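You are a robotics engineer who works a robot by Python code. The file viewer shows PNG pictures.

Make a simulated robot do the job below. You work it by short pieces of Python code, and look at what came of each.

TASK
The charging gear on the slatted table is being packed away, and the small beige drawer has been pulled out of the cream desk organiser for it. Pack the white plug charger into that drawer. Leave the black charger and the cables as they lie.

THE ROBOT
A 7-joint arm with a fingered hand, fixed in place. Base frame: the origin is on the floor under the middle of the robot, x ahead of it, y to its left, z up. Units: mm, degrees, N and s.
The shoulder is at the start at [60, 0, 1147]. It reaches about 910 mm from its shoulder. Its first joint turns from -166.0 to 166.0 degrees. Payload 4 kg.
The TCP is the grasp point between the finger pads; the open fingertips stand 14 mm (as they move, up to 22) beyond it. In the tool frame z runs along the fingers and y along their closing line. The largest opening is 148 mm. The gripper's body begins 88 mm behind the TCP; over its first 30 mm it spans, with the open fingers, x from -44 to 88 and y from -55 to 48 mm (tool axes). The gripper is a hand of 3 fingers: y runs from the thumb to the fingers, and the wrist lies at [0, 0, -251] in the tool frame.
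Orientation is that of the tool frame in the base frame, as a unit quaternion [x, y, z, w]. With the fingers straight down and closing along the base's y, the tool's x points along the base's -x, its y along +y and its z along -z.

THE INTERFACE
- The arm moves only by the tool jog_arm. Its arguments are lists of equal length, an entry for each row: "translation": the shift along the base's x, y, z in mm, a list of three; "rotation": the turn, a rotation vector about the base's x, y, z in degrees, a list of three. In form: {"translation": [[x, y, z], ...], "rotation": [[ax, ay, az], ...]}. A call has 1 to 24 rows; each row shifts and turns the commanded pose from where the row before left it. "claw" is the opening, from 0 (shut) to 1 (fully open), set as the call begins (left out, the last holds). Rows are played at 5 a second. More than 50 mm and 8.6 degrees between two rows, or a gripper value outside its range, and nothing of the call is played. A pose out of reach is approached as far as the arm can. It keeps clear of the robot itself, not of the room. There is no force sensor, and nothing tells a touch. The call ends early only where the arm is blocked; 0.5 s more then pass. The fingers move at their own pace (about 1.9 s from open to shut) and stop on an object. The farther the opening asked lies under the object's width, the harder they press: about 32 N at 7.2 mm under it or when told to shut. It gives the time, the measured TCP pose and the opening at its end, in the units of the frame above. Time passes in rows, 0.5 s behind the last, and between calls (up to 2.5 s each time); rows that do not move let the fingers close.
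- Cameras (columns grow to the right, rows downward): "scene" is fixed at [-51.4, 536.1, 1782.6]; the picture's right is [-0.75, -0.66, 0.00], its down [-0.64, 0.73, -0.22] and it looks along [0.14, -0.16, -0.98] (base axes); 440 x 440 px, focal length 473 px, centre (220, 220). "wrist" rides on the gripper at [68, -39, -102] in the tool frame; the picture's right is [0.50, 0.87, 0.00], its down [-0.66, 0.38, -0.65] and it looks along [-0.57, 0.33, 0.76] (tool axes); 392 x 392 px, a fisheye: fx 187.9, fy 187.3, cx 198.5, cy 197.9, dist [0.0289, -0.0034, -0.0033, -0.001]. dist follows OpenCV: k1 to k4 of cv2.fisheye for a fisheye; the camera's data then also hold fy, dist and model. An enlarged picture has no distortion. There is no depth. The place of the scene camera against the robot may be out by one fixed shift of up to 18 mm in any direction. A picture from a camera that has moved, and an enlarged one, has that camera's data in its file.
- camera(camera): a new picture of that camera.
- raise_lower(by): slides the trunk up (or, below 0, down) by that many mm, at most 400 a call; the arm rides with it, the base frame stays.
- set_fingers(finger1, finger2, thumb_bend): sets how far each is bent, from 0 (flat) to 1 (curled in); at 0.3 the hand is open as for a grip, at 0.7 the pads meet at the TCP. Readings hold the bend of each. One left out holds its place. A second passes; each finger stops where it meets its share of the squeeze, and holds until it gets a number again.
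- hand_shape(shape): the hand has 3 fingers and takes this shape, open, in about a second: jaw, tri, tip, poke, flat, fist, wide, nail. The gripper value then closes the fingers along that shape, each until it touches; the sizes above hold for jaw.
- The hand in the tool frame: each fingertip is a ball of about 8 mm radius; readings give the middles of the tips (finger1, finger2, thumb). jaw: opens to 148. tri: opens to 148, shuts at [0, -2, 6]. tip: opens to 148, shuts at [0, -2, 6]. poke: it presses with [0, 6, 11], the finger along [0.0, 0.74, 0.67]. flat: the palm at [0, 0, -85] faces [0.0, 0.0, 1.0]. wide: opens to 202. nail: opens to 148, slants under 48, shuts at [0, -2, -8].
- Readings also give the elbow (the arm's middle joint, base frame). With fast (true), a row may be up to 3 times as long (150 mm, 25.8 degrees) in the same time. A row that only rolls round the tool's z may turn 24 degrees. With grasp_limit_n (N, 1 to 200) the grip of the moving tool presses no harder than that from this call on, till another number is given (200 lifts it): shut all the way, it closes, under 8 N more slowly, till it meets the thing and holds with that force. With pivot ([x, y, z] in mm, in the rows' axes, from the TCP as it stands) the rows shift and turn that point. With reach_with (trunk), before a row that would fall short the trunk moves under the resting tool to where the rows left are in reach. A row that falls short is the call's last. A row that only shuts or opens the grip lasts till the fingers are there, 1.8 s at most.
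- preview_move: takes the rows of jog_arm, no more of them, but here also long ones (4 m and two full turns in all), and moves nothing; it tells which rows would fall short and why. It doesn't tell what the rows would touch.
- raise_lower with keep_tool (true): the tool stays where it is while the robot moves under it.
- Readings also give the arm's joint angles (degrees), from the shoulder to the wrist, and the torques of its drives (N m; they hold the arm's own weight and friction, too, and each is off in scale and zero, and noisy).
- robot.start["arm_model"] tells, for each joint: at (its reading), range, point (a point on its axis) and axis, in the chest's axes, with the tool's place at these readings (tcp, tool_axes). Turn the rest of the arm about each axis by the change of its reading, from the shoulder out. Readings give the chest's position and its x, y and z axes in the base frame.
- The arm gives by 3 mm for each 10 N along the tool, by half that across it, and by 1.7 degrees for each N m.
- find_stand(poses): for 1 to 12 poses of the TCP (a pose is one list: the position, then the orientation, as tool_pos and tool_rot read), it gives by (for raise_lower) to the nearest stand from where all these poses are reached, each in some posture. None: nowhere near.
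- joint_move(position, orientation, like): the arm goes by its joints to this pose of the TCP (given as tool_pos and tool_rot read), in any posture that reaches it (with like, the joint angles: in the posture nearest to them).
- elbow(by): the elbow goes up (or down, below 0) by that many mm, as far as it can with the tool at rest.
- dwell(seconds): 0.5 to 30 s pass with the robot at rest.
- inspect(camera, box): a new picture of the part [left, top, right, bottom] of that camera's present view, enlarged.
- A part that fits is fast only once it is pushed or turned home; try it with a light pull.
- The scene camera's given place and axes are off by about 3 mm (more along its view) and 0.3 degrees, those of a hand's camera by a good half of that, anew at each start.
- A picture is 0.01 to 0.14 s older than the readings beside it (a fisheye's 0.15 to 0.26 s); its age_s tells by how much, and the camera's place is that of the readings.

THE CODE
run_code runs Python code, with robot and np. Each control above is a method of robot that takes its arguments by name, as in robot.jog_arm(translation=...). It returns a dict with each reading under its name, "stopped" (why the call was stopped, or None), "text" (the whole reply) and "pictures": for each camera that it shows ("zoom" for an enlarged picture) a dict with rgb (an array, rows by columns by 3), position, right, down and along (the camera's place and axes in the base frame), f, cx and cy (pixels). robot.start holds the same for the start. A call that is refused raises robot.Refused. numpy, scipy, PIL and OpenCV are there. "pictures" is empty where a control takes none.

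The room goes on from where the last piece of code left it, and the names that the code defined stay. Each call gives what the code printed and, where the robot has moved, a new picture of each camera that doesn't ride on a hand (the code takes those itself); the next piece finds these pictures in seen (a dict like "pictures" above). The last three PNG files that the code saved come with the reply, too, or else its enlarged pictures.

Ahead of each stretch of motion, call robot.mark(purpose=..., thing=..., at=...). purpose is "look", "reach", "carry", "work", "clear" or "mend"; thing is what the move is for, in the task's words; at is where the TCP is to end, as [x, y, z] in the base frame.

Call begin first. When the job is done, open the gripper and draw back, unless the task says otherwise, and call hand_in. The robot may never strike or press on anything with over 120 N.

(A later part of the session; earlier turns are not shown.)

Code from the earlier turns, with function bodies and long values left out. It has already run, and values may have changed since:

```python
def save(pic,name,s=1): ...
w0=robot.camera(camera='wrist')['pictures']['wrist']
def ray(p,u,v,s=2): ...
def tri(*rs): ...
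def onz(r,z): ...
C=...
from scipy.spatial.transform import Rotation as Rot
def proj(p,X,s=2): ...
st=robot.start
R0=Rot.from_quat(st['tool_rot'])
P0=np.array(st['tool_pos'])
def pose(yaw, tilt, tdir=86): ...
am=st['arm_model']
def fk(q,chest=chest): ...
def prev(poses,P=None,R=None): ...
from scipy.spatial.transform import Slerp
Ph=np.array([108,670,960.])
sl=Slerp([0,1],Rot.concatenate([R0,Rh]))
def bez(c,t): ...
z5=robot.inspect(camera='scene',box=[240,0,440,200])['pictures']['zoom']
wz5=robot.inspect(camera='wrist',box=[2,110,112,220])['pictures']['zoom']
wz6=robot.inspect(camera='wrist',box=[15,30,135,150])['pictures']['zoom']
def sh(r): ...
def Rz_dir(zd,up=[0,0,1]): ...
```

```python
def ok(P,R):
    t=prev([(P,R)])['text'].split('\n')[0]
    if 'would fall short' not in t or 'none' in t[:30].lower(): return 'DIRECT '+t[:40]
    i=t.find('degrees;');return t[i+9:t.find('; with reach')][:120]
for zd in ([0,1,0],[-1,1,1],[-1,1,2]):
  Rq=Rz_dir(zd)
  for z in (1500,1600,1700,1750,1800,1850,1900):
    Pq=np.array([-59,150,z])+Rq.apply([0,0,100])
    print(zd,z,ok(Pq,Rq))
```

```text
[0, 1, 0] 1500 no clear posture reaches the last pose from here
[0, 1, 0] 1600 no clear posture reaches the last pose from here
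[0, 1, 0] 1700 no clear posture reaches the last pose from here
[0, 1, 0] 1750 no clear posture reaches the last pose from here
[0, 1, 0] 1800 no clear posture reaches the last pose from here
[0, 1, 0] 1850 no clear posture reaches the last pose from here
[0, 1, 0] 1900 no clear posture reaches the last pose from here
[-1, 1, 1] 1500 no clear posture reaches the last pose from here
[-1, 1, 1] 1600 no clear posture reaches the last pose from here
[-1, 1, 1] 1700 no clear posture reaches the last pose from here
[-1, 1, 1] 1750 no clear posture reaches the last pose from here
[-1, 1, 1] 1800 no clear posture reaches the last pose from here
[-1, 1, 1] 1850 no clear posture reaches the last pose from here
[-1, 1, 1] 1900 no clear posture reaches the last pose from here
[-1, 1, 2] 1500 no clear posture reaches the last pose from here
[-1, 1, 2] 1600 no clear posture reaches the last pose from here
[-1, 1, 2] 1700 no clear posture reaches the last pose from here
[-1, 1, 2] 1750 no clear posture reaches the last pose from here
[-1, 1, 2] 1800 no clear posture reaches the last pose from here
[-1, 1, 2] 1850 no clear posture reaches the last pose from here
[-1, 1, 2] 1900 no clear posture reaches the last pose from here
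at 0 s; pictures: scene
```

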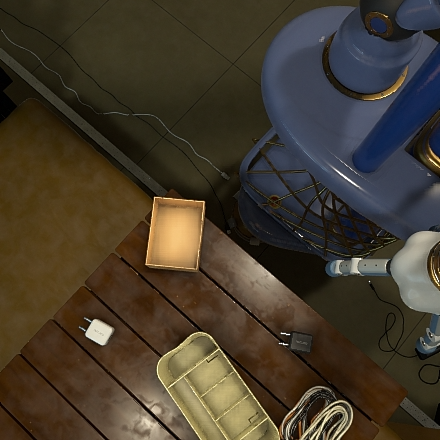

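```python
from scipy.interpolate import CubicSpline
def route(way,n=None,step=46):
    W=np.array(way,float);d=np.r_[0,np.cumsum(np.linalg.norm(np.diff(W,axis=0),axis=1))]
    cs=CubicSpline(d,W,bc_type='natural');u=np.linspace(0,d[-1],600);X=cs(u)
    L=np.r_[0,np.cumsum(np.linalg.norm(np.diff(X,axis=0),axis=1))]
    if n is None: n=int(np.ceil(L[-1]/step))
    s=np.linspace(0,L[-1],n+1)[1:]
    return np.array([np.interp(s,L,X[:,i]) for i in range(3)]).T,s/L[-1],L[-1]
import re
def sh2(r):
    t=r['text'].split('\n')[0]
    m=re.search(r'\(row (\d+): ([^;]*); ([^;]*)',t)
    return t[:80] if not m else m.groups()
for z in (1200,1250,1300,1350):
  for y in (40,0,-40):
    X,s,L=route([P0,[-185,170,(z*2+1171)/3],[-59,y,z],[80,150,z-10],Ph],n=24)
    r=prev([(x,sl(t)) for x,t in zip(X,s)])
    e=sh2(r);print(z,y,round(L),e, X[int(e[0])-1] if isinstance(e,tuple) else '')
```

```text
1200 40 1146 ('5', "the arm would meet the robot's body", 'short by 46.0 mm and 3.0 degrees') [-160.1  118.1 1194.4]
1200 0 1202 ('4', "the arm would meet the robot's body", 'short by 10.0 mm and 1.0 degrees') [-179.4  150.7 1191.7]
1200 -40 1265 ('4', "the arm would meet the robot's body", 'short by 22.0 mm and 1.0 degrees') [-177.9  139.8 1192.3]
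1250 40 1180 ('5', "the arm would meet the robot's body", 'short by 46.0 mm and 3.0 degrees') [-160.3  118.7 1234.3]
1250 0 1235 ('4', "the arm would meet the robot's body", 'short by 9.0 mm and 1.0 degrees') [-179.8  152.2 1227.1]
1250 -40 1298 ('4', "the arm would meet the robot's body", 'short by 20.0 mm and 1.0 degrees') [-178.2  141.4 1228.6]
1300 40 1223 ('5', "the arm would meet the robot's body", 'short by 43.0 mm and 3.0 degrees') [-162.5  122.7 1272.8]
1300 0 1279 ('4', "the arm would meet the robot's body", 'short by 3.0 mm and 0.0 degrees') [-181.3  157.3 1260.9]
1300 -40 1342 ('4', "the arm would meet the robot's body", 'short by 15.0 mm and 1.0 degrees') [-179.5  146.9 1263.5]
1350 40 1276 ('5', "the arm would meet the robot's body", 'short by 36.0 mm and 3.0 degrees') [-165.9  129.1 1309.1]
1350 0 1332 ('5', "the arm would meet the robot's body", 'short by 50.0 mm and 3.0 degrees') [-165.7  116.  1311. ]
1350 -40 1395 ('4', "the arm would meet the robot's body", 'short by 6.0 mm and 0.0 degrees') [-181.5  155.3 1296. ]
at 0 s; pictures: scene
```

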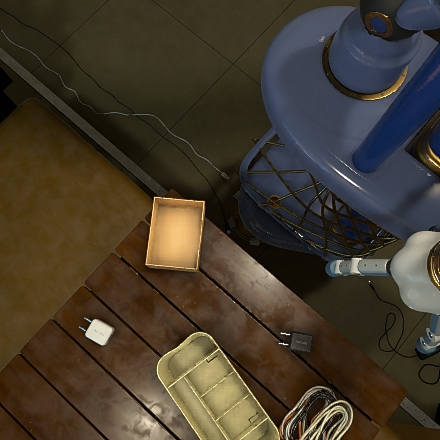

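```python
print(tri(ray(z5,725,657),ray(wz6,440,597)), onz(ray(wz6,398,243),984))
for c in ((352,497),(0,483),(0,90),(300,290)): print(c,onz(ray(wz6,*c),984),ray(wz6,*c)[1]*100)
def stop_at(way,Rs=None):
    # straight legs, returns where it stops
    poses=[(w,R0 if Rs is None else Rs[i]) for i,w in enumerate(way)]
    r=prev(poses);e=sh2(r)
    if not isinstance(e,tuple): return e
    i=int(e[0])-1;a=np.array(way[i-1] if i else P0,float);b=np.array(way[i],float)
    d=float(re.search(r'short by ([\d.]+)',e[2]).group(1))
    return i+1,e[1],(b-(b-a)/np.linalg.norm(b-a)*d).round()
for z in (1171,1250,1320):
  for x in (-188,-210,-240,-280):
    print(z,x,stop_at([[x,250,z],[x,-100,z]]))
try:
    print(robot.preview_move(translation=[[0,-10,0]],rotation=[[0,0,0]],claw=0.4)['text'])
except Exception as e: print('ERR',e)
```

```text
(array([-98. ,  82.5, 967.8]), [array([-0.7, -2.6,  1.5]), array([ 0.7,  2.6, -1.5])]) [-235.4   97.   984. ]
(352, 497) [-134.3   64.7  984. ] [ 31.2 -61.2 -72.7]
(0, 483) [-54. -84. 984.] [ 38.7 -74.3 -54.7]
(0, 90) [-204.2  -15.7  984. ] [ 12.3 -74.1 -66.1]
(300, 290) [-202.1   60.8  984. ] [ 14.6 -64.3 -75.2]
1171 -188 (2, "the arm would meet the robot's body", array([-188.,  163., 1171.]))
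1171 -210 (2, "the arm would meet the robot's body", array([-210.,  161., 1171.]))
1171 -240 (2, "the arm would meet the robot's body", array([-240.,  103., 1171.]))
1171 -280 (2, "the arm would meet the robot's body", array([-280.,   40., 1171.]))
1250 -188 (2, "the arm would meet the robot's body", array([-188.,  163., 1250.]))
1250 -210 (2, "the arm would meet the robot's body", array([-210.,  161., 1250.]))
1250 -240 (2, "the arm would meet the robot's body", array([-240.,   52., 1250.]))
1250 -280 (2, "the arm would meet the robot's body", array([-280.,   40., 1250.]))
1320 -188 (2, "the arm would meet the robot's body", array([-188.,  161., 1320.]))
1320 -210 (2, "the arm would meet the robot's body", array([-210.,  153., 1320.]))
1320 -240 (2, "the arm would meet the robot's body", array([-240.,   34., 1320.]))
1320 -280 (2, "the arm would meet the robot's body", array([-280.,   35., 1320.]))
every row is in reach
fingertips at the last pose, as now bent (base frame): [[-261.0, 379.0, 1165.0], [-119.0, 379.0, 1165.0], [-190.0, 256.0, 1165.0]]
at 0 s; pictures: scene
```

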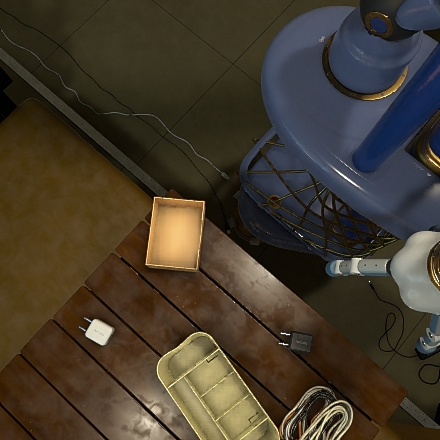

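```python
def jac(q,chest=chest):
    P,R,pts=fk(q,chest);J=np.zeros((6,7));Rr=Rot.identity()
    for i in range(7):
        ax=np.array(am['axis'][i]);ax/=np.linalg.norm(ax);a=Rr.apply(ax)
        J[:3,i]=np.cross(a,P-pts[i])/1000;J[3:,i]=a
        Rr=Rr*Rot.from_rotvec(ax*np.radians(q[i]-am['at'][i]))
    return P,R,pts,J
def ik(q,Pt,Rt,it=8,chest=chest):
    q=np.array(q,float)
    for _ in range(it):
        P,R,pts,J=jac(q,chest);e=np.r_[(Pt-P)/1000,(Rt*R.inv()).as_rotvec()]
        if np.linalg.norm(e)<1e-5:break
        q+=np.degrees(J.T@np.linalg.solve(J@J.T+1e-5*np.eye(6),e))
    return q
def segd(a,b,m=np.array([-59,150.])):
    a=a[:2];b=b[:2];t=np.clip((m-a)@(b-a)/max((b-a)@(b-a),1e-9),0,1);return np.linalg.norm(a+t*(b-a)-m)
def sim(way,q=None,P=None,R=None):
    q=np.array(am['at']) if q is None else q;P=P0 if P is None else P;R=R0 if R is None else R
    for w in way:
        w=np.array(w,float);n=int(np.linalg.norm(w-P)/10)+1
        for t in np.linspace(0,1,n+1)[1:]: q=ik(q,P+(w-P)*t,R,3)
        P=w
    return q
def rep(q):
    P,R,pts=fk(q);return 'q',q.round(0),'elb',pts[3].round(),'upper',round(segd(pts[1],pts[3])),'fore',round(segd(pts[3],pts[5])),'hand',round(segd(pts[5],P))
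for way in ([[-115,348,1171]],[[-165,388,1163]],[[-188,348,1340]],[[-188,250,1171],[-135,250,1171]],[[-188,250,1171],[-188,163,1171]],[[-210,250,1171],[-210,161,1171]],[[-240,250,1171],[-240,103,1171]],[[-280,250,1171],[-280,40,1171]],[[-188,250,1320],[-188,161,1320]],[[-210,250,1320],[-210,153,1320]],[[-240,250,1320],[-240,34,1320]],[[-280,250,1320],[-280,35,1320]]):
    print(way[-1],*rep(sim(way)))
```

```text
[-115, 348, 1171] q [ -5. -30.  88. 101.  30.  81.  -2.] elb [-108.   23. 1439.] upper 132 fore 52 hand 206
[-165, 388, 1163] q [  7. -37.  99.  89.  36.  85.   0.] elb [-141.   63. 1411.] upper 107 fore 88 hand 261
[-188, 348, 1340] q [ 13. -32.  97.  56.  35. 115.  12.] elb [-109.   77. 1429.] upper 87 fore 69 hand 236
[-135, 250, 1171] q [-37. -32.  66. 114.  29.  81.   5.] elb [ -90.  -72. 1440.] upper 186 fore 62 hand 126
[-188, 163, 1171] q [-53. -41.  60. 117.  35.  87.  14.] elb [ -90. -147. 1411.] upper 191 fore 119 hand 130
[-210, 161, 1171] q [-52. -40.  64. 115.  36.  86.  18.] elb [ -92. -142. 1413.] upper 191 fore 137 hand 151
[-240, 103, 1171] q [-61. -44.  64. 114.  39.  89.  26.] elb [ -77. -177. 1399.] upper 191 fore 180 hand 187
[-280, 40, 1171] q [-67. -46.  68. 110.  42.  91.  38.] elb [ -62. -199. 1390.] upper 191 fore 238 hand 247
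[-188, 161, 1320] q [-49. -36.  54.  90.  30. 110.  18.] elb [ -80. -113. 1432.] upper 191 fore 116 hand 129
[-210, 153, 1320] q [-49. -35.  58.  88.  31. 110.  23.] elb [ -79. -111. 1433.] upper 191 fore 134 hand 151
[-240, 34, 1320] q [-64. -43.  53.  89.  37. 115.  36.] elb [ -59. -180. 1406.] upper 191 fore 213 hand 215
[-280, 35, 1320] q [-61. -38.  63.  82.  37. 113.  44.] elb [ -63. -155. 1420.] upper 191 fore 232 hand 249
at 0 s; pictures: none, as the robot has not moved
```

```python
from scipy.interpolate import PchipInterpolator
def ori(yaw,tx,ty):
    # lean vector (tx,ty) in degrees: direction in which the fingers lean
    return Rot.from_rotvec(np.radians([ty,-tx,0]))*Rot.from_euler('z',yaw-90,degrees=True)*Rot.from_quat([0,1,0,0])
def path(way,step=47,n=None):
    W=np.array(way,float);d=np.r_[0,np.cumsum(np.linalg.norm(np.diff(W[:,:3],axis=0),axis=1))]
    cs=CubicSpline(d,W[:,:3],bc_type='natural');pc=PchipInterpolator(d,W[:,3:]);u=np.linspace(0,d[-1],800);X=cs(u)
    L=np.r_[0,np.cumsum(np.linalg.norm(np.diff(X,axis=0),axis=1))]
    if n is None:n=int(np.ceil(L[-1]/step))
    us=np.interp(np.linspace(0,L[-1],n+1)[1:],L,u)
    return [(cs(v),ori(*pc(v))) for v in us],L[-1]
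S=list(P0)+[90,0,0];E=[108,670,960,13,1,12]
for zt in (1340,1370,1400):
  for lean in (10,20,30):
    way=[S,[-205,220,zt-75,85,-lean*.4,lean*.2],[-180,80,zt,75,-lean*.9,lean*.4],[-70,15,zt+5,62,-lean*.9,lean*.4],[55,90,zt-50,48,-lean*.4,lean*.3],[100,330,1170,32,0,8],E]
    ps,L=path(way,n=24);e=sh2(prev(ps));print(zt,lean,round(L),e,ps[int(e[0])-1][0] if isinstance(e,tuple) else '')
```

```text
1340 10 1295 ('5', "the arm would meet the robot's body", 'short by 31.0 mm and 2.0 degrees') [-201.1  125.7 1320.8]
1340 20 1295 ('5', "the arm would meet the robot's body", 'short by 32.0 mm and 4.0 degrees') [-201.1  125.7 1320.8]
1340 30 1295 ('5', "the arm would meet the robot's body", 'short by 36.0 mm and 5.0 degrees') [-201.1  125.7 1320.8]
1370 10 1329 every row is in reach 
1370 20 1329 every row is in reach 
1370 30 1329 every row is in reach 
1400 10 1369 ('5', "the arm would meet the robot's body", 'short by 46.0 mm and 3.0 degrees') [-205.1  150.2 1370.7]
1400 20 1369 ('4', "the arm would meet the robot's body", 'short by 11.0 mm and 1.0 degrees') [-206.4  198.8 1341. ]
1400 30 1369 ('4', "the arm would meet the robot's body", 'short by 18.0 mm and 2.0 degrees') [-206.4  198.8 1341. ]
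at 0 s; pictures: scene
```

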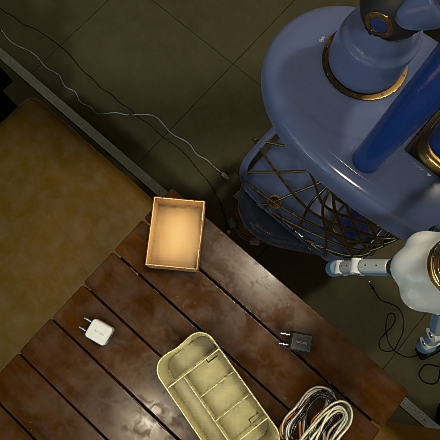

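```python
z6=robot.inspect(camera='scene',box=[145,320,255,430])['pictures']['zoom']
wz7=robot.inspect(camera='wrist',box=[235,160,305,230])['pictures']['zoom']
save(z6,'z6.png',2);save(wz7,'wz7.png',2)
def mk(dx=0,dy=0,dz=0):
    zt=1372+dz
    return [S,[-215+dx,215,zt-78,85,-6,3],[-185+dx,75+dy,zt,75,-14,6],[-70,10+dy,zt+3,62,-14,6],[60-dx,85+dy,zt-52,48,-6,5],[105,330,1175,30,0,8],[108,670,975,13,1,12]]
for d in ((0,0,0),(15,0,0),(-15,0,0),(0,20,0),(0,-20,0),(0,0,15),(0,0,-15),(0,0,25),(0,0,-25)):
    ps,L=path(mk(*d),n=24);e=sh2(prev(ps));print(d,round(L),e,ps[int(e[0])-1][0] if isinstance(e,tuple) else '')
```

```text
(0, 0, 0) 1341 every row is in reach 
(15, 0, 0) 1315 every row is in reach 
(-15, 0, 0) 1369 every row is in reach 
(0, 20, 0) 1306 ('10', "the arm would meet the robot's body", 'short by 28.0 mm and 3.0 degrees') [  -2.    48.1 1355.2]
(0, -20, 0) 1377 every row is in reach 
(0, 0, 15) 1359 every row is in reach 
(0, 0, -15) 1324 every row is in reach 
(0, 0, 25) 1373 ('20', "the arm would meet the robot's body", 'short by 38.0 mm and 1.0 degrees') [ 103.2  470.6 1087. ]
(0, 0, -25) 1313 every row is in reach
at 0 s; pictures: scene, z6.png, wz7.png
```

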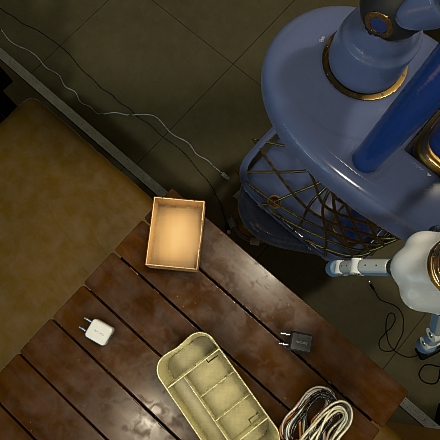

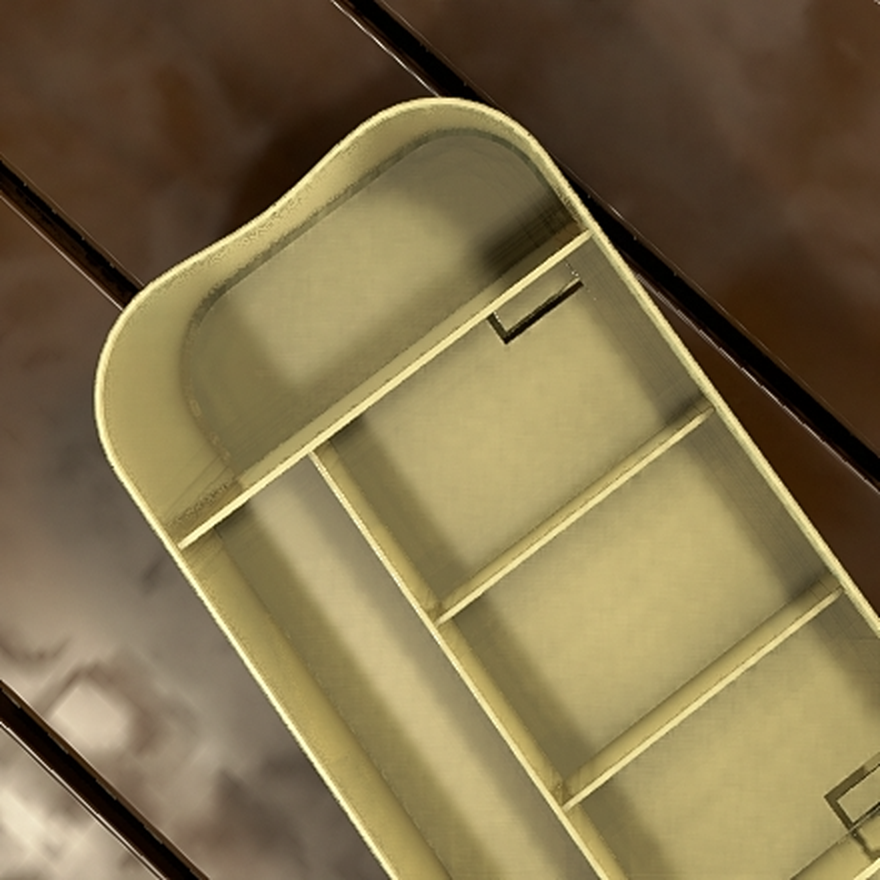

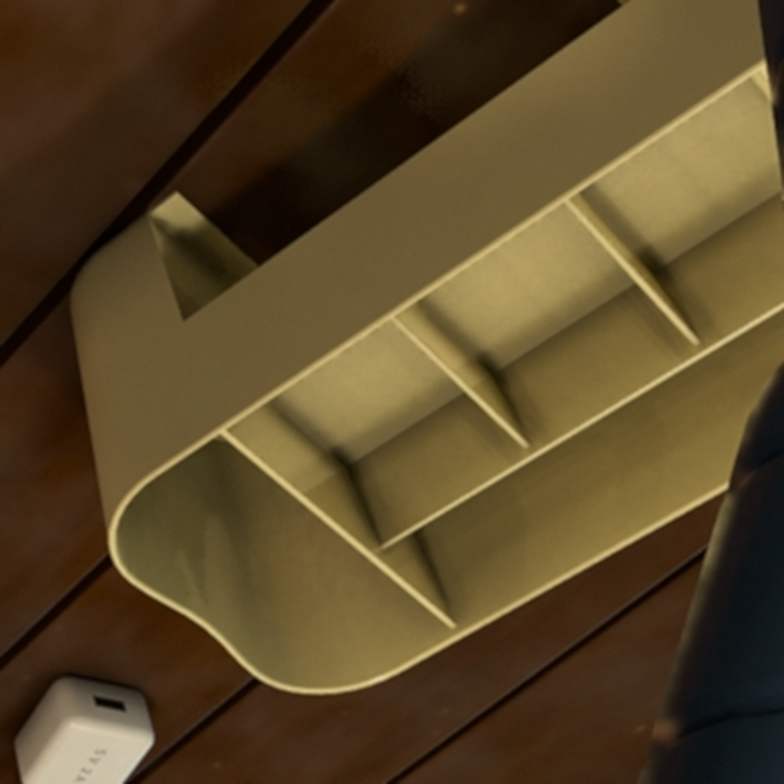

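```python
for a,b in (((592,232),(222,432)),((182,546),(456,627)),((714,405),(393,317)),((438,624),(528,447))):
    print(tri(ray(z6,*a),ray(wz7,*b))[0])
for a in ((100,400),(130,305),(270,215),(380,115),(450,98),(530,138)): print(onz(ray(z6,*a),950))
ps,L=path(mk(0,-5,-5));print(len(ps),L)
q=np.array(am['at'])
for i,(P,R) in enumerate(ps):
    q=ik(q,P,R);print(i+1,P.round(),*rep(q))
print(sh2(prev(ps[:24])))
```

```text
[-79.1 569.6 946. ]
[-56.5 674.4 944. ]
[-123.7  580.   944.6]
[-107.8  651.6  933.1]
[-21.5 661.9 950. ]
[-13.1 643.6 950. ]
[-23.  610.4 950. ]
[-26.8 579.6 950. ]
[-35.7 567.1 950. ]
[-54.1 562.  950. ]
29 1343.7648862646677
1 [-197.  315. 1203.] q [-14. -32.  88.  94.  33.  87.  10.] elb [-119.   -5. 1433.] upper 153 fore 93 hand 209
2 [-205.  282. 1234.] q [-25. -30.  79.  94.  31.  90.  16.] elb [-100.  -34. 1442.] upper 171 fore 92 hand 183
3 [-211.  247. 1264.] q [-36. -30.  70.  94.  31.  93.  20.] elb [ -86.  -63. 1445.] upper 184 fore 96 hand 159
4 [-215.  211. 1292.] q [-45. -32.  60.  93.  33.  97.  24.] elb [ -77.  -92. 1441.] upper 190 fore 104 hand 138
5 [-217.  172. 1318.] q [-53. -36.  52.  93.  36. 102.  27.] elb [ -70. -122. 1433.] upper 191 fore 110 hand 120
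6 [-212.  132. 1341.] q [-59. -40.  43.  94.  39. 106.  31.] elb [ -63. -153. 1421.] upper 191 fore 111 hand 111
7 [-199.   92. 1359.] q [-63. -44.  35.  94.  40. 111.  34.] elb [ -54. -180. 1408.] upper 191 fore 116 hand 116
8 [-173.   56. 1371.] q [-67. -48.  28.  95.  39. 117.  36.] elb [ -45. -203. 1395.] upper 191 fore 131 hand 131
9 [-137.   27. 1375.] q [-70. -51.  21.  97.  37. 121.  37.] elb [ -35. -221. 1383.] upper 191 fore 150 hand 144
10 [ -95.    9. 1374.] q [-72. -54.  14. 100.  32. 124.  36.] elb [ -23. -235. 1374.] upper 191 fore 169 hand 146
11 [ -49.    6. 1366.] q [-75. -55.   7. 104.  25. 125.  34.] elb [ -11. -242. 1371.] upper 191 fore 183 hand 144
12 [  -8.   20. 1352.] q [-76. -53.   3. 107.  17. 122.  31.] elb [  -3. -239. 1376.] upper 191 fore 185 hand 140
13 [  28.   45. 1336.] q [-76. -51.   0. 110.  11. 117.  29.] elb [   2. -230. 1386.] upper 191 fore 178 hand 137
14 [  57.   76. 1317.] q [-75. -47.  -2. 113.   7. 111.  28.] elb [   4. -215. 1400.] upper 191 fore 172 hand 138
15 [  79.  111. 1297.] q [-74. -43.  -2. 116.   5. 104.  28.] elb [   6. -195. 1417.] upper 191 fore 170 hand 143
16 [  94.  149. 1276.] q [-73. -38.  -2. 118.   4.  96.  30.] elb [   8. -170. 1433.] upper 191 fore 167 hand 153
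17 [ 102.  189. 1254.] q [-72. -33.   0. 120.   4.  88.  33.] elb [  12. -142. 1449.] upper 191 fore 159 hand 166
18 [ 106.  229. 1231.] q [-71. -27.   3. 120.   5.  81.  37.] elb [  19. -111. 1463.] upper 191 fore 149 hand 179
19 [ 107.  270. 1209.] q [-70. -20.   6. 120.   5.  74.  41.] elb [  28.  -76. 1474.] upper 191 fore 141 hand 190
20 [ 106.  310. 1186.] q [-70. -14.   9. 118.   4.  68.  46.] elb [  40.  -38. 1481.] upper 191 fore 135 hand 208
21 [ 104.  351. 1163.] q [-70.  -6.  11. 116.   3.  62.  51.] elb [  53.    2. 1484.] upper 186 fore 134 hand 232
22 [ 104.  391. 1140.] q [-70.   1.  13. 112.   1.  58.  56.] elb [  66.   43. 1482.] upper 165 fore 137 hand 259
23 [ 103.  431. 1117.] q [-71.   9.  14. 108.  -2.  55.  62.] elb [  79.   85. 1473.] upper 153 fore 142 hand 290
24 [ 104.  471. 1094.] q [-73.  16.  14. 102.  -5.  53.  66.] elb [  89.  126. 1459.] upper 150 fore 149 hand 322
25 [ 104.  511. 1070.] q [-75.  24.  13.  96.  -7.  51.  70.] elb [  96.  166. 1440.] upper 148 fore 155 hand 355
26 [ 105.  551. 1046.] q [-77.  31.  12.  88.  -8.  51.  73.] elb [  99.  203. 1415.] upper 145 fore 167 hand 389
27 [ 106.  591. 1023.] q [-79.  39.  11.  79.  -9.  52.  75.] elb [ 101.  238. 1384.] upper 142 fore 182 hand 424
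28 [107. 630. 999.] q [-80.  48.  10.  68. -10.  54.  77.] elb [ 100.  271. 1346.] upper 140 fore 200 hand 460
29 [108. 670. 975.] q [-82.  57.   9.  53. -10.  58.  77.] elb [  97.  302. 1297.] upper 137 fore 218 hand 495
every row is in reach
at 0 s; pictures: scene
```

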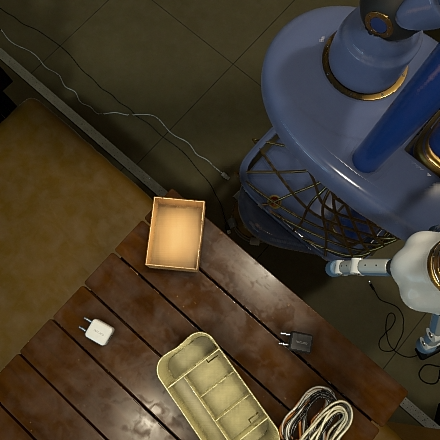

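```python
def mk(dx=0,dy=0,dz=0,l=(-8,16)):
    zt=1365+dz
    return [S,[-212+dx,220,zt-78,85,l[0]*.4,l[1]*.3],[-185+dx,85+dy,zt,75,l[0],l[1]*.85],[-70,18+dy,zt+3,62,l[0],l[1]],[60-dx,90+dy,zt-50,48,l[0]*.4,l[1]*.6],[108,330,1175,30,0,8],[108,670,975,13,1,12]]
ps,L=path(mk());print(len(ps),L)
q=np.array(am['at'])
for i,(P,R) in enumerate(ps):
    q=ik(q,P,R)
    if i%2==0: print(i+1,P.round(),*rep(q))
print(sh2(prev(ps[:24])))
for d in ((0,0,0),(15,0,0),(-15,0,0),(0,15,0),(0,-20,0),(0,0,15),(0,0,-15),(0,0,25),(0,0,-25)):
    pp,L=path(mk(*d),n=24);e=sh2(prev(pp));print(d,round(L),e,pp[int(e[0])-1][0] if isinstance(e,tuple) else '')
```

```text
29 1319.4987471074446
1 [-196.  316. 1203.] q [-13. -32.  88.  94.  32.  87.  10.] elb [-121.   -4. 1432.] upper 152 fore 94 hand 211
3 [-209.  249. 1263.] q [-36. -31.  70.  93.  30.  93.  20.] elb [ -91.  -64. 1442.] upper 184 fore 102 hand 163
5 [-213.  177. 1318.] q [-52. -37.  53.  92.  33. 101.  27.] elb [ -77. -127. 1427.] upper 191 fore 125 hand 133
7 [-194.   99. 1360.] q [-63. -47.  37.  93.  35. 109.  34.] elb [ -62. -190. 1397.] upper 191 fore 147 hand 142
9 [-131.   37. 1374.] q [-70. -55.  22.  97.  31. 117.  36.] elb [ -40. -234. 1367.] upper 191 fore 182 hand 134
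11 [ -45.   20. 1362.] q [-75. -59.   9. 104.  20. 118.  33.] elb [ -17. -256. 1352.] upper 191 fore 203 hand 131
13 [  31.   58. 1334.] q [-75. -53.   2. 111.   9. 112.  29.] elb [  -5. -238. 1376.] upper 191 fore 177 hand 128
15 [  81.  124. 1295.] q [-73. -44.  -1. 117.   4.  99.  29.] elb [  -0. -200. 1412.] upper 191 fore 165 hand 142
17 [ 104.  199. 1251.] q [-70. -33.   1. 120.   5.  85.  33.] elb [   8. -143. 1448.] upper 191 fore 156 hand 168
19 [ 109.  278. 1206.] q [-69. -20.   7. 120.   5.  72.  41.] elb [  27.  -71. 1475.] upper 191 fore 140 hand 193
21 [ 107.  356. 1160.] q [-69.  -5.  12. 115.   3.  62.  51.] elb [  55.    9. 1484.] upper 181 fore 136 hand 239
23 [ 107.  435. 1114.] q [-71.  10.  15. 106.  -3.  55.  62.] elb [  83.   93. 1471.] upper 153 fore 145 hand 297
25 [ 107.  513. 1067.] q [-74.  25.  14.  94.  -7.  53.  71.] elb [  99.  171. 1436.] upper 149 fore 159 hand 362
27 [ 107.  592. 1021.] q [-78.  40.  12.  78. -10.  53.  75.] elb [ 103.  241. 1381.] upper 143 fore 186 hand 428
29 [108. 670. 975.] q [-81.  57.  10.  53. -10.  58.  78.] elb [  99.  302. 1297.] upper 137 fore 219 hand 495
every row is in reach
(0, 0, 0) 1319 every row is in reach 
(15, 0, 0) 1294 ('5', "the arm would meet the robot's body", 'short by 21.0 mm and 2.0 degrees') [-193.   140.1 1340.7]
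(-15, 0, 0) 1348 every row is in reach 
(0, 15, 0) 1293 ('10', "the arm would meet the robot's body", 'short by 34.0 mm and 4.0 degrees') [   0.9   51.7 1347.5]
(0, -20, 0) 1355 every row is in reach 
(0, 0, 15) 1338 every row is in reach 
(0, 0, -15) 1303 every row is in reach 
(0, 0, 25) 1351 every row is in reach 
(0, 0, -25) 1292 every row is in reach
at 0 s; pictures: scene
```

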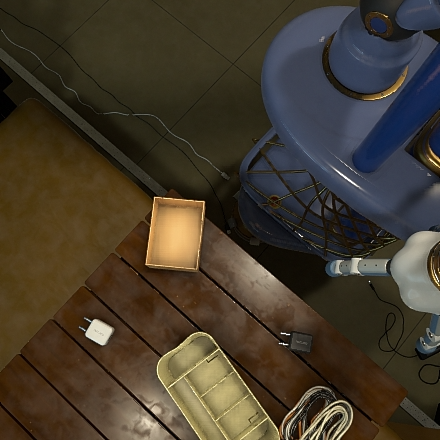

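```python
cmd={'P':P0.copy(),'R':R0}
def rows(poses):
    P=cmd['P'];R=cmd['R'];T=[];W=[]
    for Pn,Rn in poses:
        T.append((np.array(Pn)-P).tolist());W.append(np.degrees((Rn*R.inv()).as_rotvec()).tolist());P=np.array(Pn,float);R=Rn
    return T,W
def go(poses,**kw):
    global last
    T,W=rows(poses);last=robot.jog_arm(translation=T,rotation=W,**kw)
    cmd['P']=np.array(poses[-1][0],float);cmd['R']=poses[-1][1]
    print(last['text']);print('cmd',cmd['P'],'err',np.array(last['tool_pos'])-cmd['P'],np.degrees((Rot.from_quat(last['tool_rot'])*cmd['R'].inv()).as_rotvec()))
    return last
def pv(poses):
    T,W=rows(poses);return robot.preview_move(translation=T,rotation=W)
ps,L=path(mk(-8,-8,0));print(len(ps),ps[22][0])
T,W=rows(ps[:23]);print(np.linalg.norm(T,axis=1).max(),np.linalg.norm(W,axis=1).max())
t=pv(ps[:23])['text'];print(t)
if t.startswith('every row'):
    robot.mark(purpose='reach',thing='white plug charger',at=[108,670,975])
    go(ps[:23],claw=0.46)
    w1=robot.camera(camera='wrist')['pictures']['wrist'];save(w1,'w1.png',2.5);r1=last
```

```text
29 [ 104.7  430.1 1117.3]
46.49792589596957 4.803042332839943
every row is in reach
fingertips at the last pose, as now bent (base frame): [[112.0, 511.0, 1123.0], [170.0, 383.0, 1105.0], [29.0, 397.0, 1106.0]]
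t: 5.1
tool_pos: [103.5, 427.1, 1113.5]
tool_rot: [0.541, 0.838, 0.061, -0.034]
finger_gap: 67.9
shape: jaw
bend: [0.52, 0.52, 0.52]
fingertips: [[36.4, 21.2, 6.0], [-35.7, 21.1, 6.3], [-0.4, -41.8, 6.7]]
joint angles: [-91.0, 9.3, -7.9, 107.4, 2.0, 55.5, 58.2]
joint torques: [0.49, -10.49, -0.6, -6.49, 0.08, -0.24, 0.02]
elbow: [61.7, 88.4, 1474.8]
joints allow a turn about the tool's z of: [120.0, -230.0]
trunk travel left (down, up): [-582.0, 8.0]
chest position: [0.0, 0.9, 1145.7]
chest axes: [[1.0, 0.0, 0.0], [0.0, 1.0, 0.0002], [0.0, -0.0002, 1.0]]
cmd [ 104.7  430.1 1117.3] err [-1.2 -3.  -3.8] [-0.4 -0.1 -0.1]
at 5 s; pictures: scene, w1.png
```

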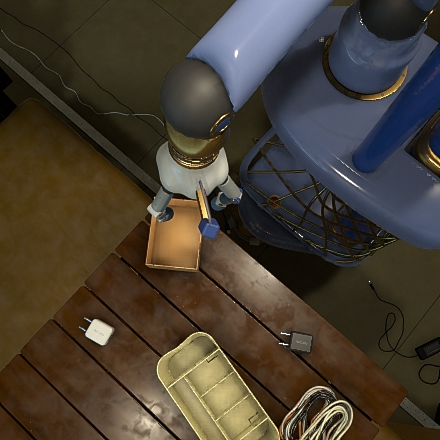

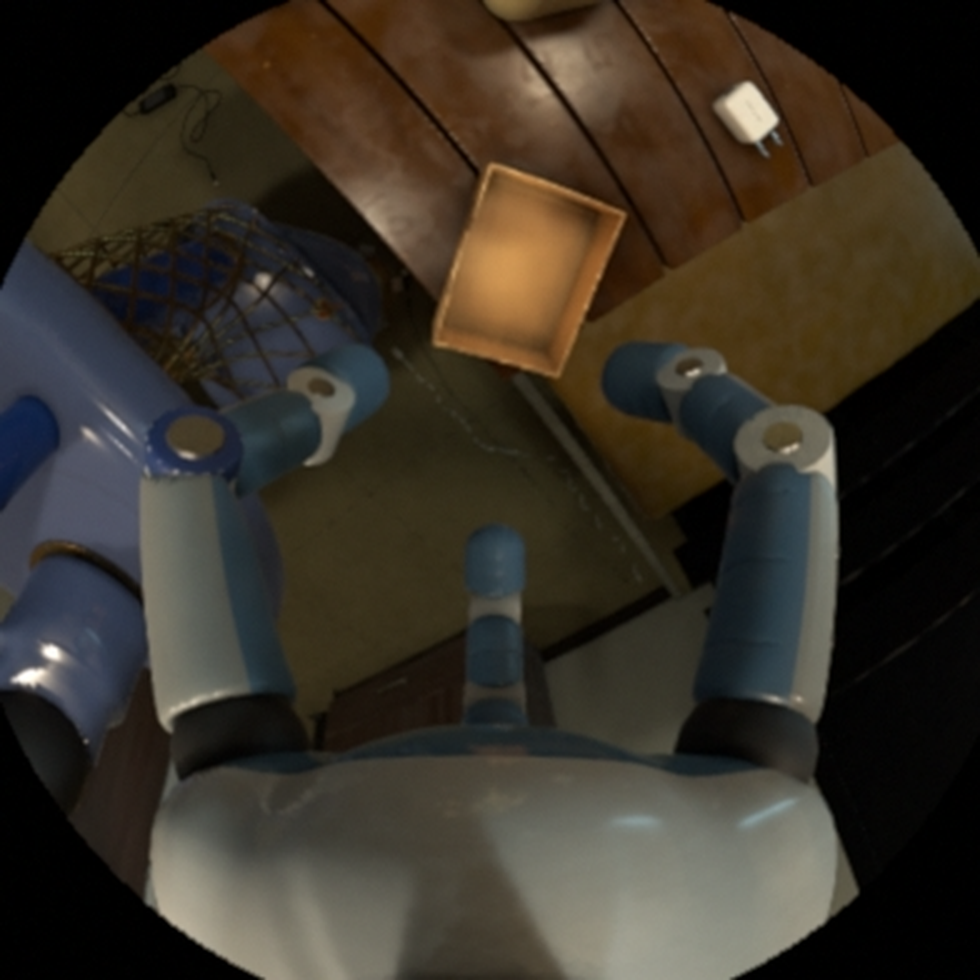

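```python
print({k:np.round(v,4).tolist() if k!='model' else v for k,v in w1.items() if k!='rgb'})
a1=robot.inspect(camera='wrist',box=[278,24,322,68])['pictures']['zoom']
a2=robot.inspect(camera='wrist',box=[162,58,262,158])['pictures']['zoom']
w1b=robot.camera(camera='wrist');print(w1b['text']);w1b=w1b['pictures']['wrist']
for z in (a1,a2,w1b): print(z['position'],np.round(z['along'],4).tolist())
save(a1,'a1.png',2);save(a2,'a2.png',2);save(w1b,'w1b.png',2.5)
```

```text
{'position': [39.2, 457.1, 1220.6], 'right': [0.5828, 0.8039, 0.1184], 'down': [0.6084, -0.5282, 0.5924], 'along': [0.5387, -0.2733, -0.7969], 'f': 187.9, 'cx': 198.5, 'cy': 197.9, 'fy': 187.3, 'dist': [0.0289, -0.0034, -0.0033, -0.001], 'model': 'fisheye', 'age_s': 0.206}
taken
[  39.2  457.1 1220.6] [0.5387, -0.2733, -0.7969]
[  39.2  457.1 1220.6] [0.5387, -0.2733, -0.7969]
[  39.2  457.1 1220.6] [0.5387, -0.2733, -0.7969]
at 5 s; pictures: a1.png, a2.png, w1b.png
```

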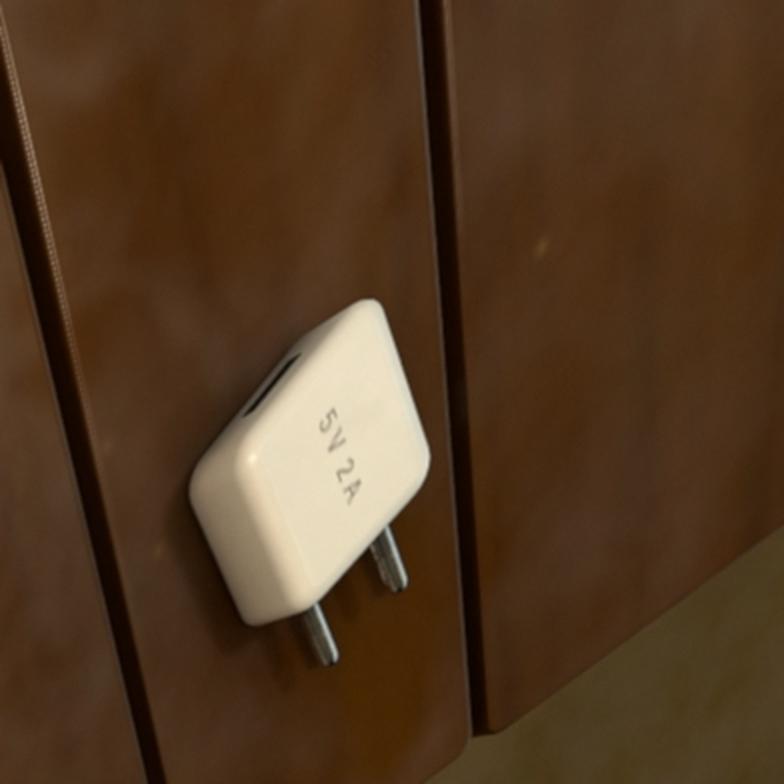

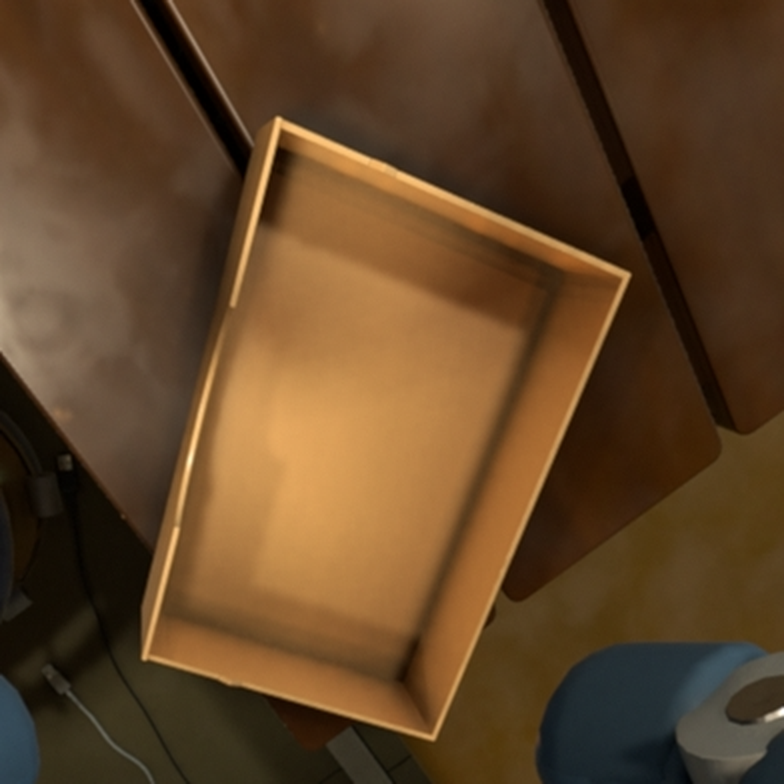

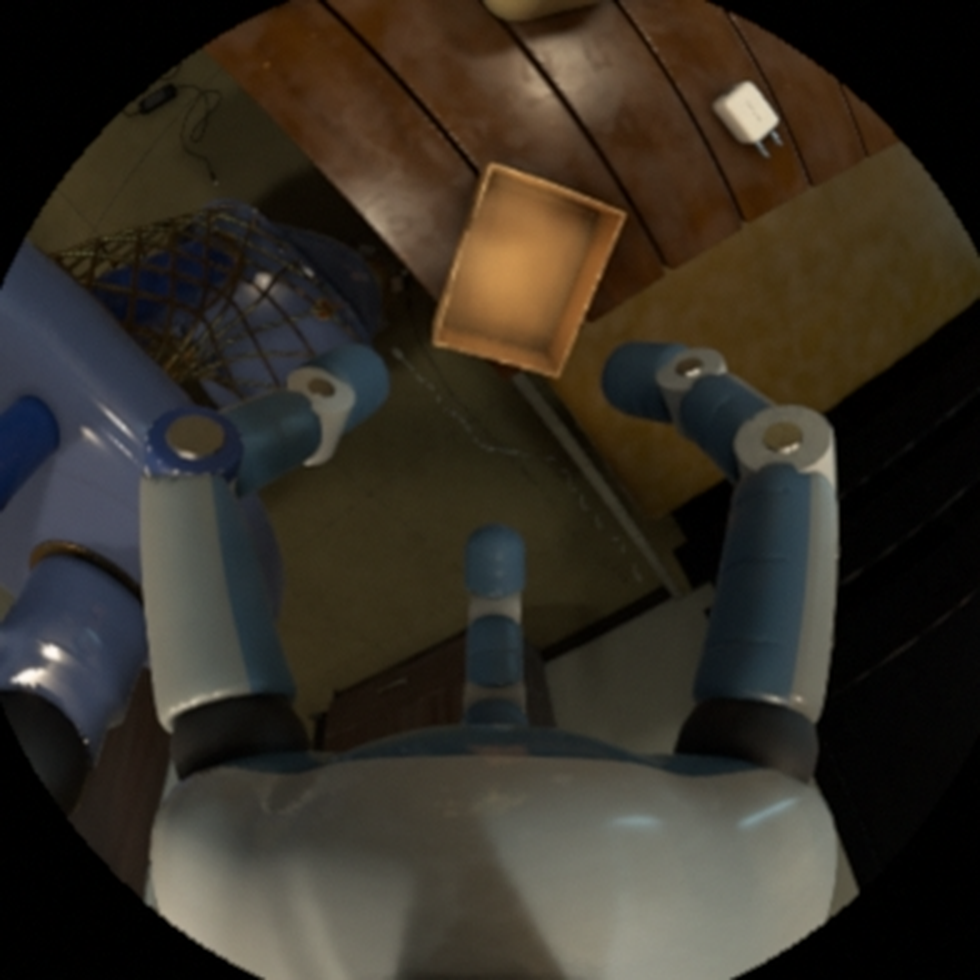

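```python
import cv2
def fray(p,u,v,s=2.5):
    u=(u+0.5)/s-0.5; v=(v+0.5)/s-0.5
    K=np.array([[p['f'],0,p['cx']],[0,p['fy'],p['cy']],[0,0,1]])
    x,y=cv2.fisheye.undistortPoints(np.array([[[u,v]]],float),K,np.array(p['dist'],float))[0,0]
    d=p['along']+x*p['right']+y*p['down'];return np.array(p['position'],float),d/np.linalg.norm(d)
N={'A':(a2,435,738),'B':(a2,144,659),'C':(a2,278,119),'D':(a2,629,274),'Afl':(a2,403,680),'p1':(a1,329,660),'p2':(a1,398,586),'5':(a1,328,420),'Atxt':(a1,353,491),'usb':(a1,273,384),'spot1':(a1,542,246),'spot2':(a1,107,449),'spot3':(a1,158,550),'spot4':(a2,62,414)}
PT={}
for k,n in N.items():
    c=C[k];x,e=tri(ray(*c[3:]),ray(*n));PT[k]=x
    o,d=ray(*c[:3]);print(k,x,e[0]*2,'scene miss',x-(o+d*((x-o)@d)))
# finger joints in the tool frame
def totool(r,rd):
    R=Rot.from_quat(rd['tool_rot']);return R.inv().apply(r[0]-np.array(rd['tool_pos'])),R.inv().apply(r[1])
def onfinger(r,ang,off):
    u=np.array([np.cos(np.radians(ang)),np.sin(np.radians(ang)),0]);n=np.array([-u[1],u[0],0])
    o,d=r
    if o@n<0:n=-n
    x=o+d*(off-o@n)/(d@n);return np.array([x@u,x[2]])
for nm,w,rd,L_ in (('open',w0,st,{'f1 mid':(813,437,30,10),'f1 dist':(785,338,30,8.5),'th mid':(178,437,-90,10),'th dist':(202,339,-90,8.5)}),('0.46',w1,r1,{'f1 mid':(783,437,30,10),'f1 dist':(690,368,30,8.5),'f1 tip':(640,380,30,0),'th mid':(195,437,-90,10),'th dist':(320,386,-90,8.5),'th tip':(355,378,-90,0),'f1 base':(755,720,30,0),'f1 mid out':(833,437,30,10)})):
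    for k,(u,v,a,off) in L_.items(): print(nm,k,onfinger(totool(fray(w,u,v),rd),a,off))
```

```text
A [202.5 446.1 890.8] [ 1.6 -3.   0.9] scene miss [-2.1  8.1 -1.5]
B [122.8 388.7 893.8] [ 1.4 -2.6  0.9] scene miss [-2.6  7.9 -1.9]
C [ 45.3 496.1 894.4] [ 1.4 -3.  -0.4] scene miss [-3.1  7.5 -0.7]
D [124.2 553.2 892.7] [ 1.4 -3.  -0.5] scene miss [-2.8  7.8 -0.5]
Afl [200.1 446.6 841.8] [ 1.9 -3.5  0.9] scene miss [-2.9  8.5 -1.7]
p1 [149.6 706.1 855.6] [ 1.2 -3.1 -1.8] scene miss [-3.3  8.2  0.7]
p2 [145.3 725.  855.6] [ 1.2 -3.2 -2. ] scene miss [-3.2  8.1  0.9]
5 [100.  704.4 867.3] [ 1.3 -3.6 -2.3] scene miss [-2.9  8.2  0.9]
Atxt [116.7 708.9 866. ] [ 1.4 -3.7 -2.4] scene miss [-2.1  9.1  1.2]
usb [ 87.7 702.  854.6] [ 1.5 -4.1 -2.6] scene miss [-2.7  8.8  1.1]
spot1 [105.6 773.  842.4] [ 1.4 -4.2 -3.3] scene miss [-2.8  8.9  1.7]
spot2 [ 75.1 671.  841.7] [ 1.4 -3.5 -1.9] scene miss [-2.6  9.   0.9]
spot3 [101.6 677.5 842. ] [ 1.4 -3.7 -1.9] scene miss [-3.2  8.8  0.7]
spot4 [ 63.6 406.9 841.7] [ 1.8 -3.5  0.6] scene miss [-3.1  7.7 -1.5]
open f1 mid [ 68.6 -43.3]
open f1 dist [81.5 -9.2]
open th mid [ 68.8 -43.2]
open th dist [ 82.4 -10. ]
0.46 f1 mid [ 61. -43.]
0.46 f1 dist [54.8 -8.6]
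0.46 f1 tip [43.9  9.6]
0.46 th mid [ 64.3 -45.2]
0.46 th dist [ 50.4 -13.9]
0.46 th tip [45.   9.6]
0.46 f1 base [ 39.5 -82.4]
0.46 f1 mid out [ 68.4 -47.8]
at 5 s; pictures: none, as the robot has not moved
```

```python
Rg=pose(13,12,86)
G=np.array([112.5,707.5,859.]);Pg=G-Rg.apply([0,0,6])
Phov=Pg+[0,-3,62]
def curve(ctrl,R1,n,ease=False):
    R_=Slerp([0,1],Rot.concatenate([cmd['R'],R1]));c=[cmd['P']]+list(ctrl)
    u=np.linspace(0,1,400);X=np.array([bez(c,t) for t in u]);L=np.r_[0,np.cumsum(np.linalg.norm(np.diff(X,axis=0),axis=1))];L/=L[-1]
    s=np.linspace(0,1,n+1)[1:]
    if ease: s=0.55*s+0.45*np.sin(s*np.pi/2)
    return [(bez(c,np.interp(v,L,u)),R_(min(1,v))) for v in s]
pp=curve([[110,660,1010],Phov],Rg,10,True)
T,W=rows(pp);print(np.linalg.norm(T,axis=1).round())
t=pv(pp+[(Pg,Rg)])['text'];print(t)
if t.startswith('every row'):
    robot.mark(purpose='reach',thing='white plug charger',at=Pg.round(1).tolist())
    go(pp);r2=last
    w2=robot.camera(camera='wrist')['pictures']['wrist'];save(w2,'w2.png',2.5)
```

```text
[42. 42. 41. 39. 37. 34. 31. 28. 24. 20.]
every row is in reach
fingertips at the last pose, as now bent (base frame): [[124.0, 746.0, 867.0], [140.0, 678.0, 853.0], [70.0, 698.0, 856.0]]
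t: 7.6
tool_pos: [110.1, 703.3, 923.6]
tool_rot: [0.621, 0.777, 0.087, -0.06]
finger_gap: 67.9
shape: jaw
bend: [0.52, 0.52, 0.52]
fingertips: [[36.4, 21.2, 6.0], [-35.7, 21.1, 6.3], [-0.4, -41.8, 6.7]]
joint angles: [-88.7, 71.6, -9.5, 34.1, 10.1, 62.7, 70.1]
joint torques: [-0.59, -21.54, -1.33, -6.43, 0.09, -0.32, 0.08]
elbow: [74.6, 329.4, 1218.7]
joints allow a turn about the tool's z of: [110.0, -250.0]
trunk travel left (down, up): [-582.0, 8.0]
chest position: [0.0, 1.3, 1145.2]
chest axes: [[1.0, 0.0, 0.0001], [0.0, 1.0, -0.0001], [-0.0001, 0.0001, 1.0]]
cmd [112.4 703.3 926.9] err [-2.3  0.  -3.3] [ 0.1  0.  -0.3]
at 8 s; pictures: scene, w2.png
```

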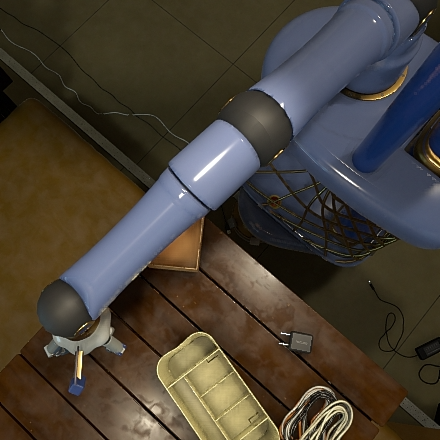

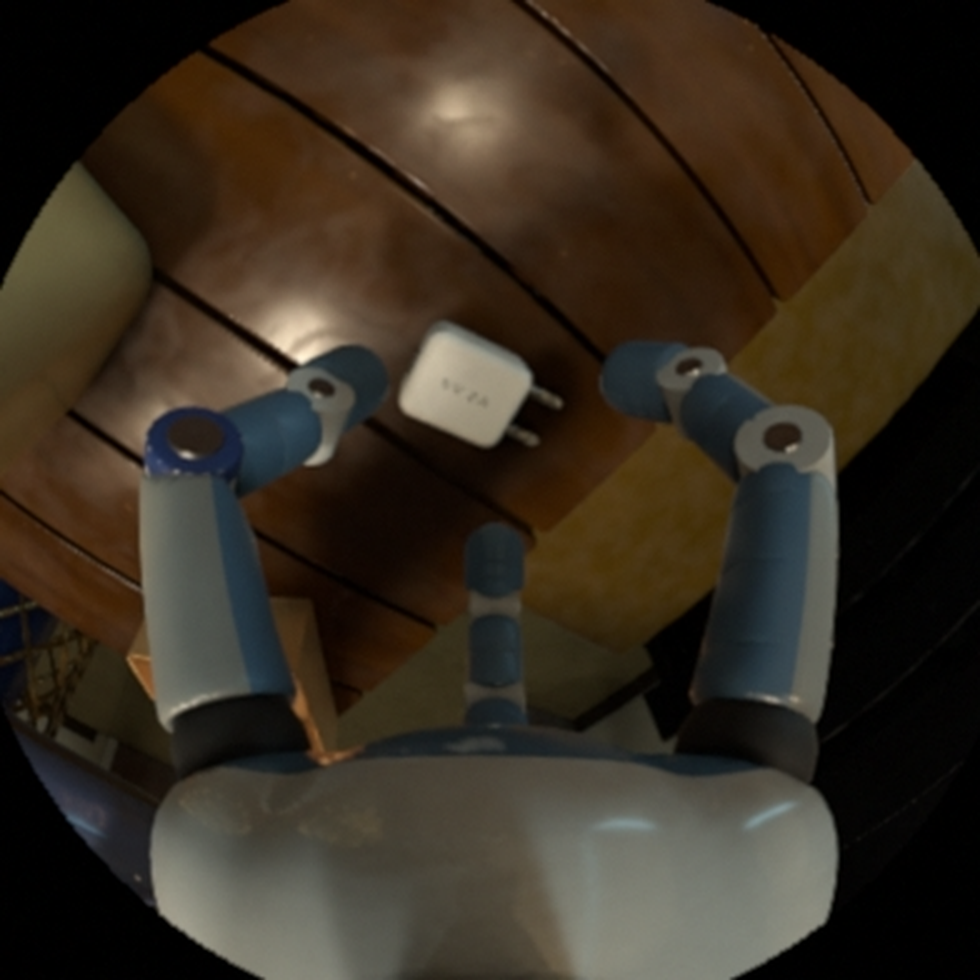

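```python
b1=robot.inspect(camera='wrist',box=[152,114,232,194])['pictures']['zoom'];save(b1,'b1.png',2)
b2=robot.inspect(camera='wrist',box=[110,70,270,230])['pictures']['zoom'];save(b2,'b2.png',2)
for k in ('p1','p2','5','Atxt','usb','spot1','spot2','spot3'): print(k,proj(b1,PT[k]),proj(b2,PT[k]))
```

```text
p1 [628.1 604.5] [514.5 550.4]
p2 [716.1 466.1] [552.7 490.5]
5 [308.  389.5] [375.7 457.2]
Atxt [456.2 451.8] [440.  484.2]
usb [193.2 295.8] [326.  416.6]
spot1 [ 755.5 -161.6] [569.8 218.3]
spot2 [-65.5 405.6] [213.8 464.2]
spot3 [158.7 501.9] [311. 506.]
at 8 s; pictures: b1.png, b2.png
```

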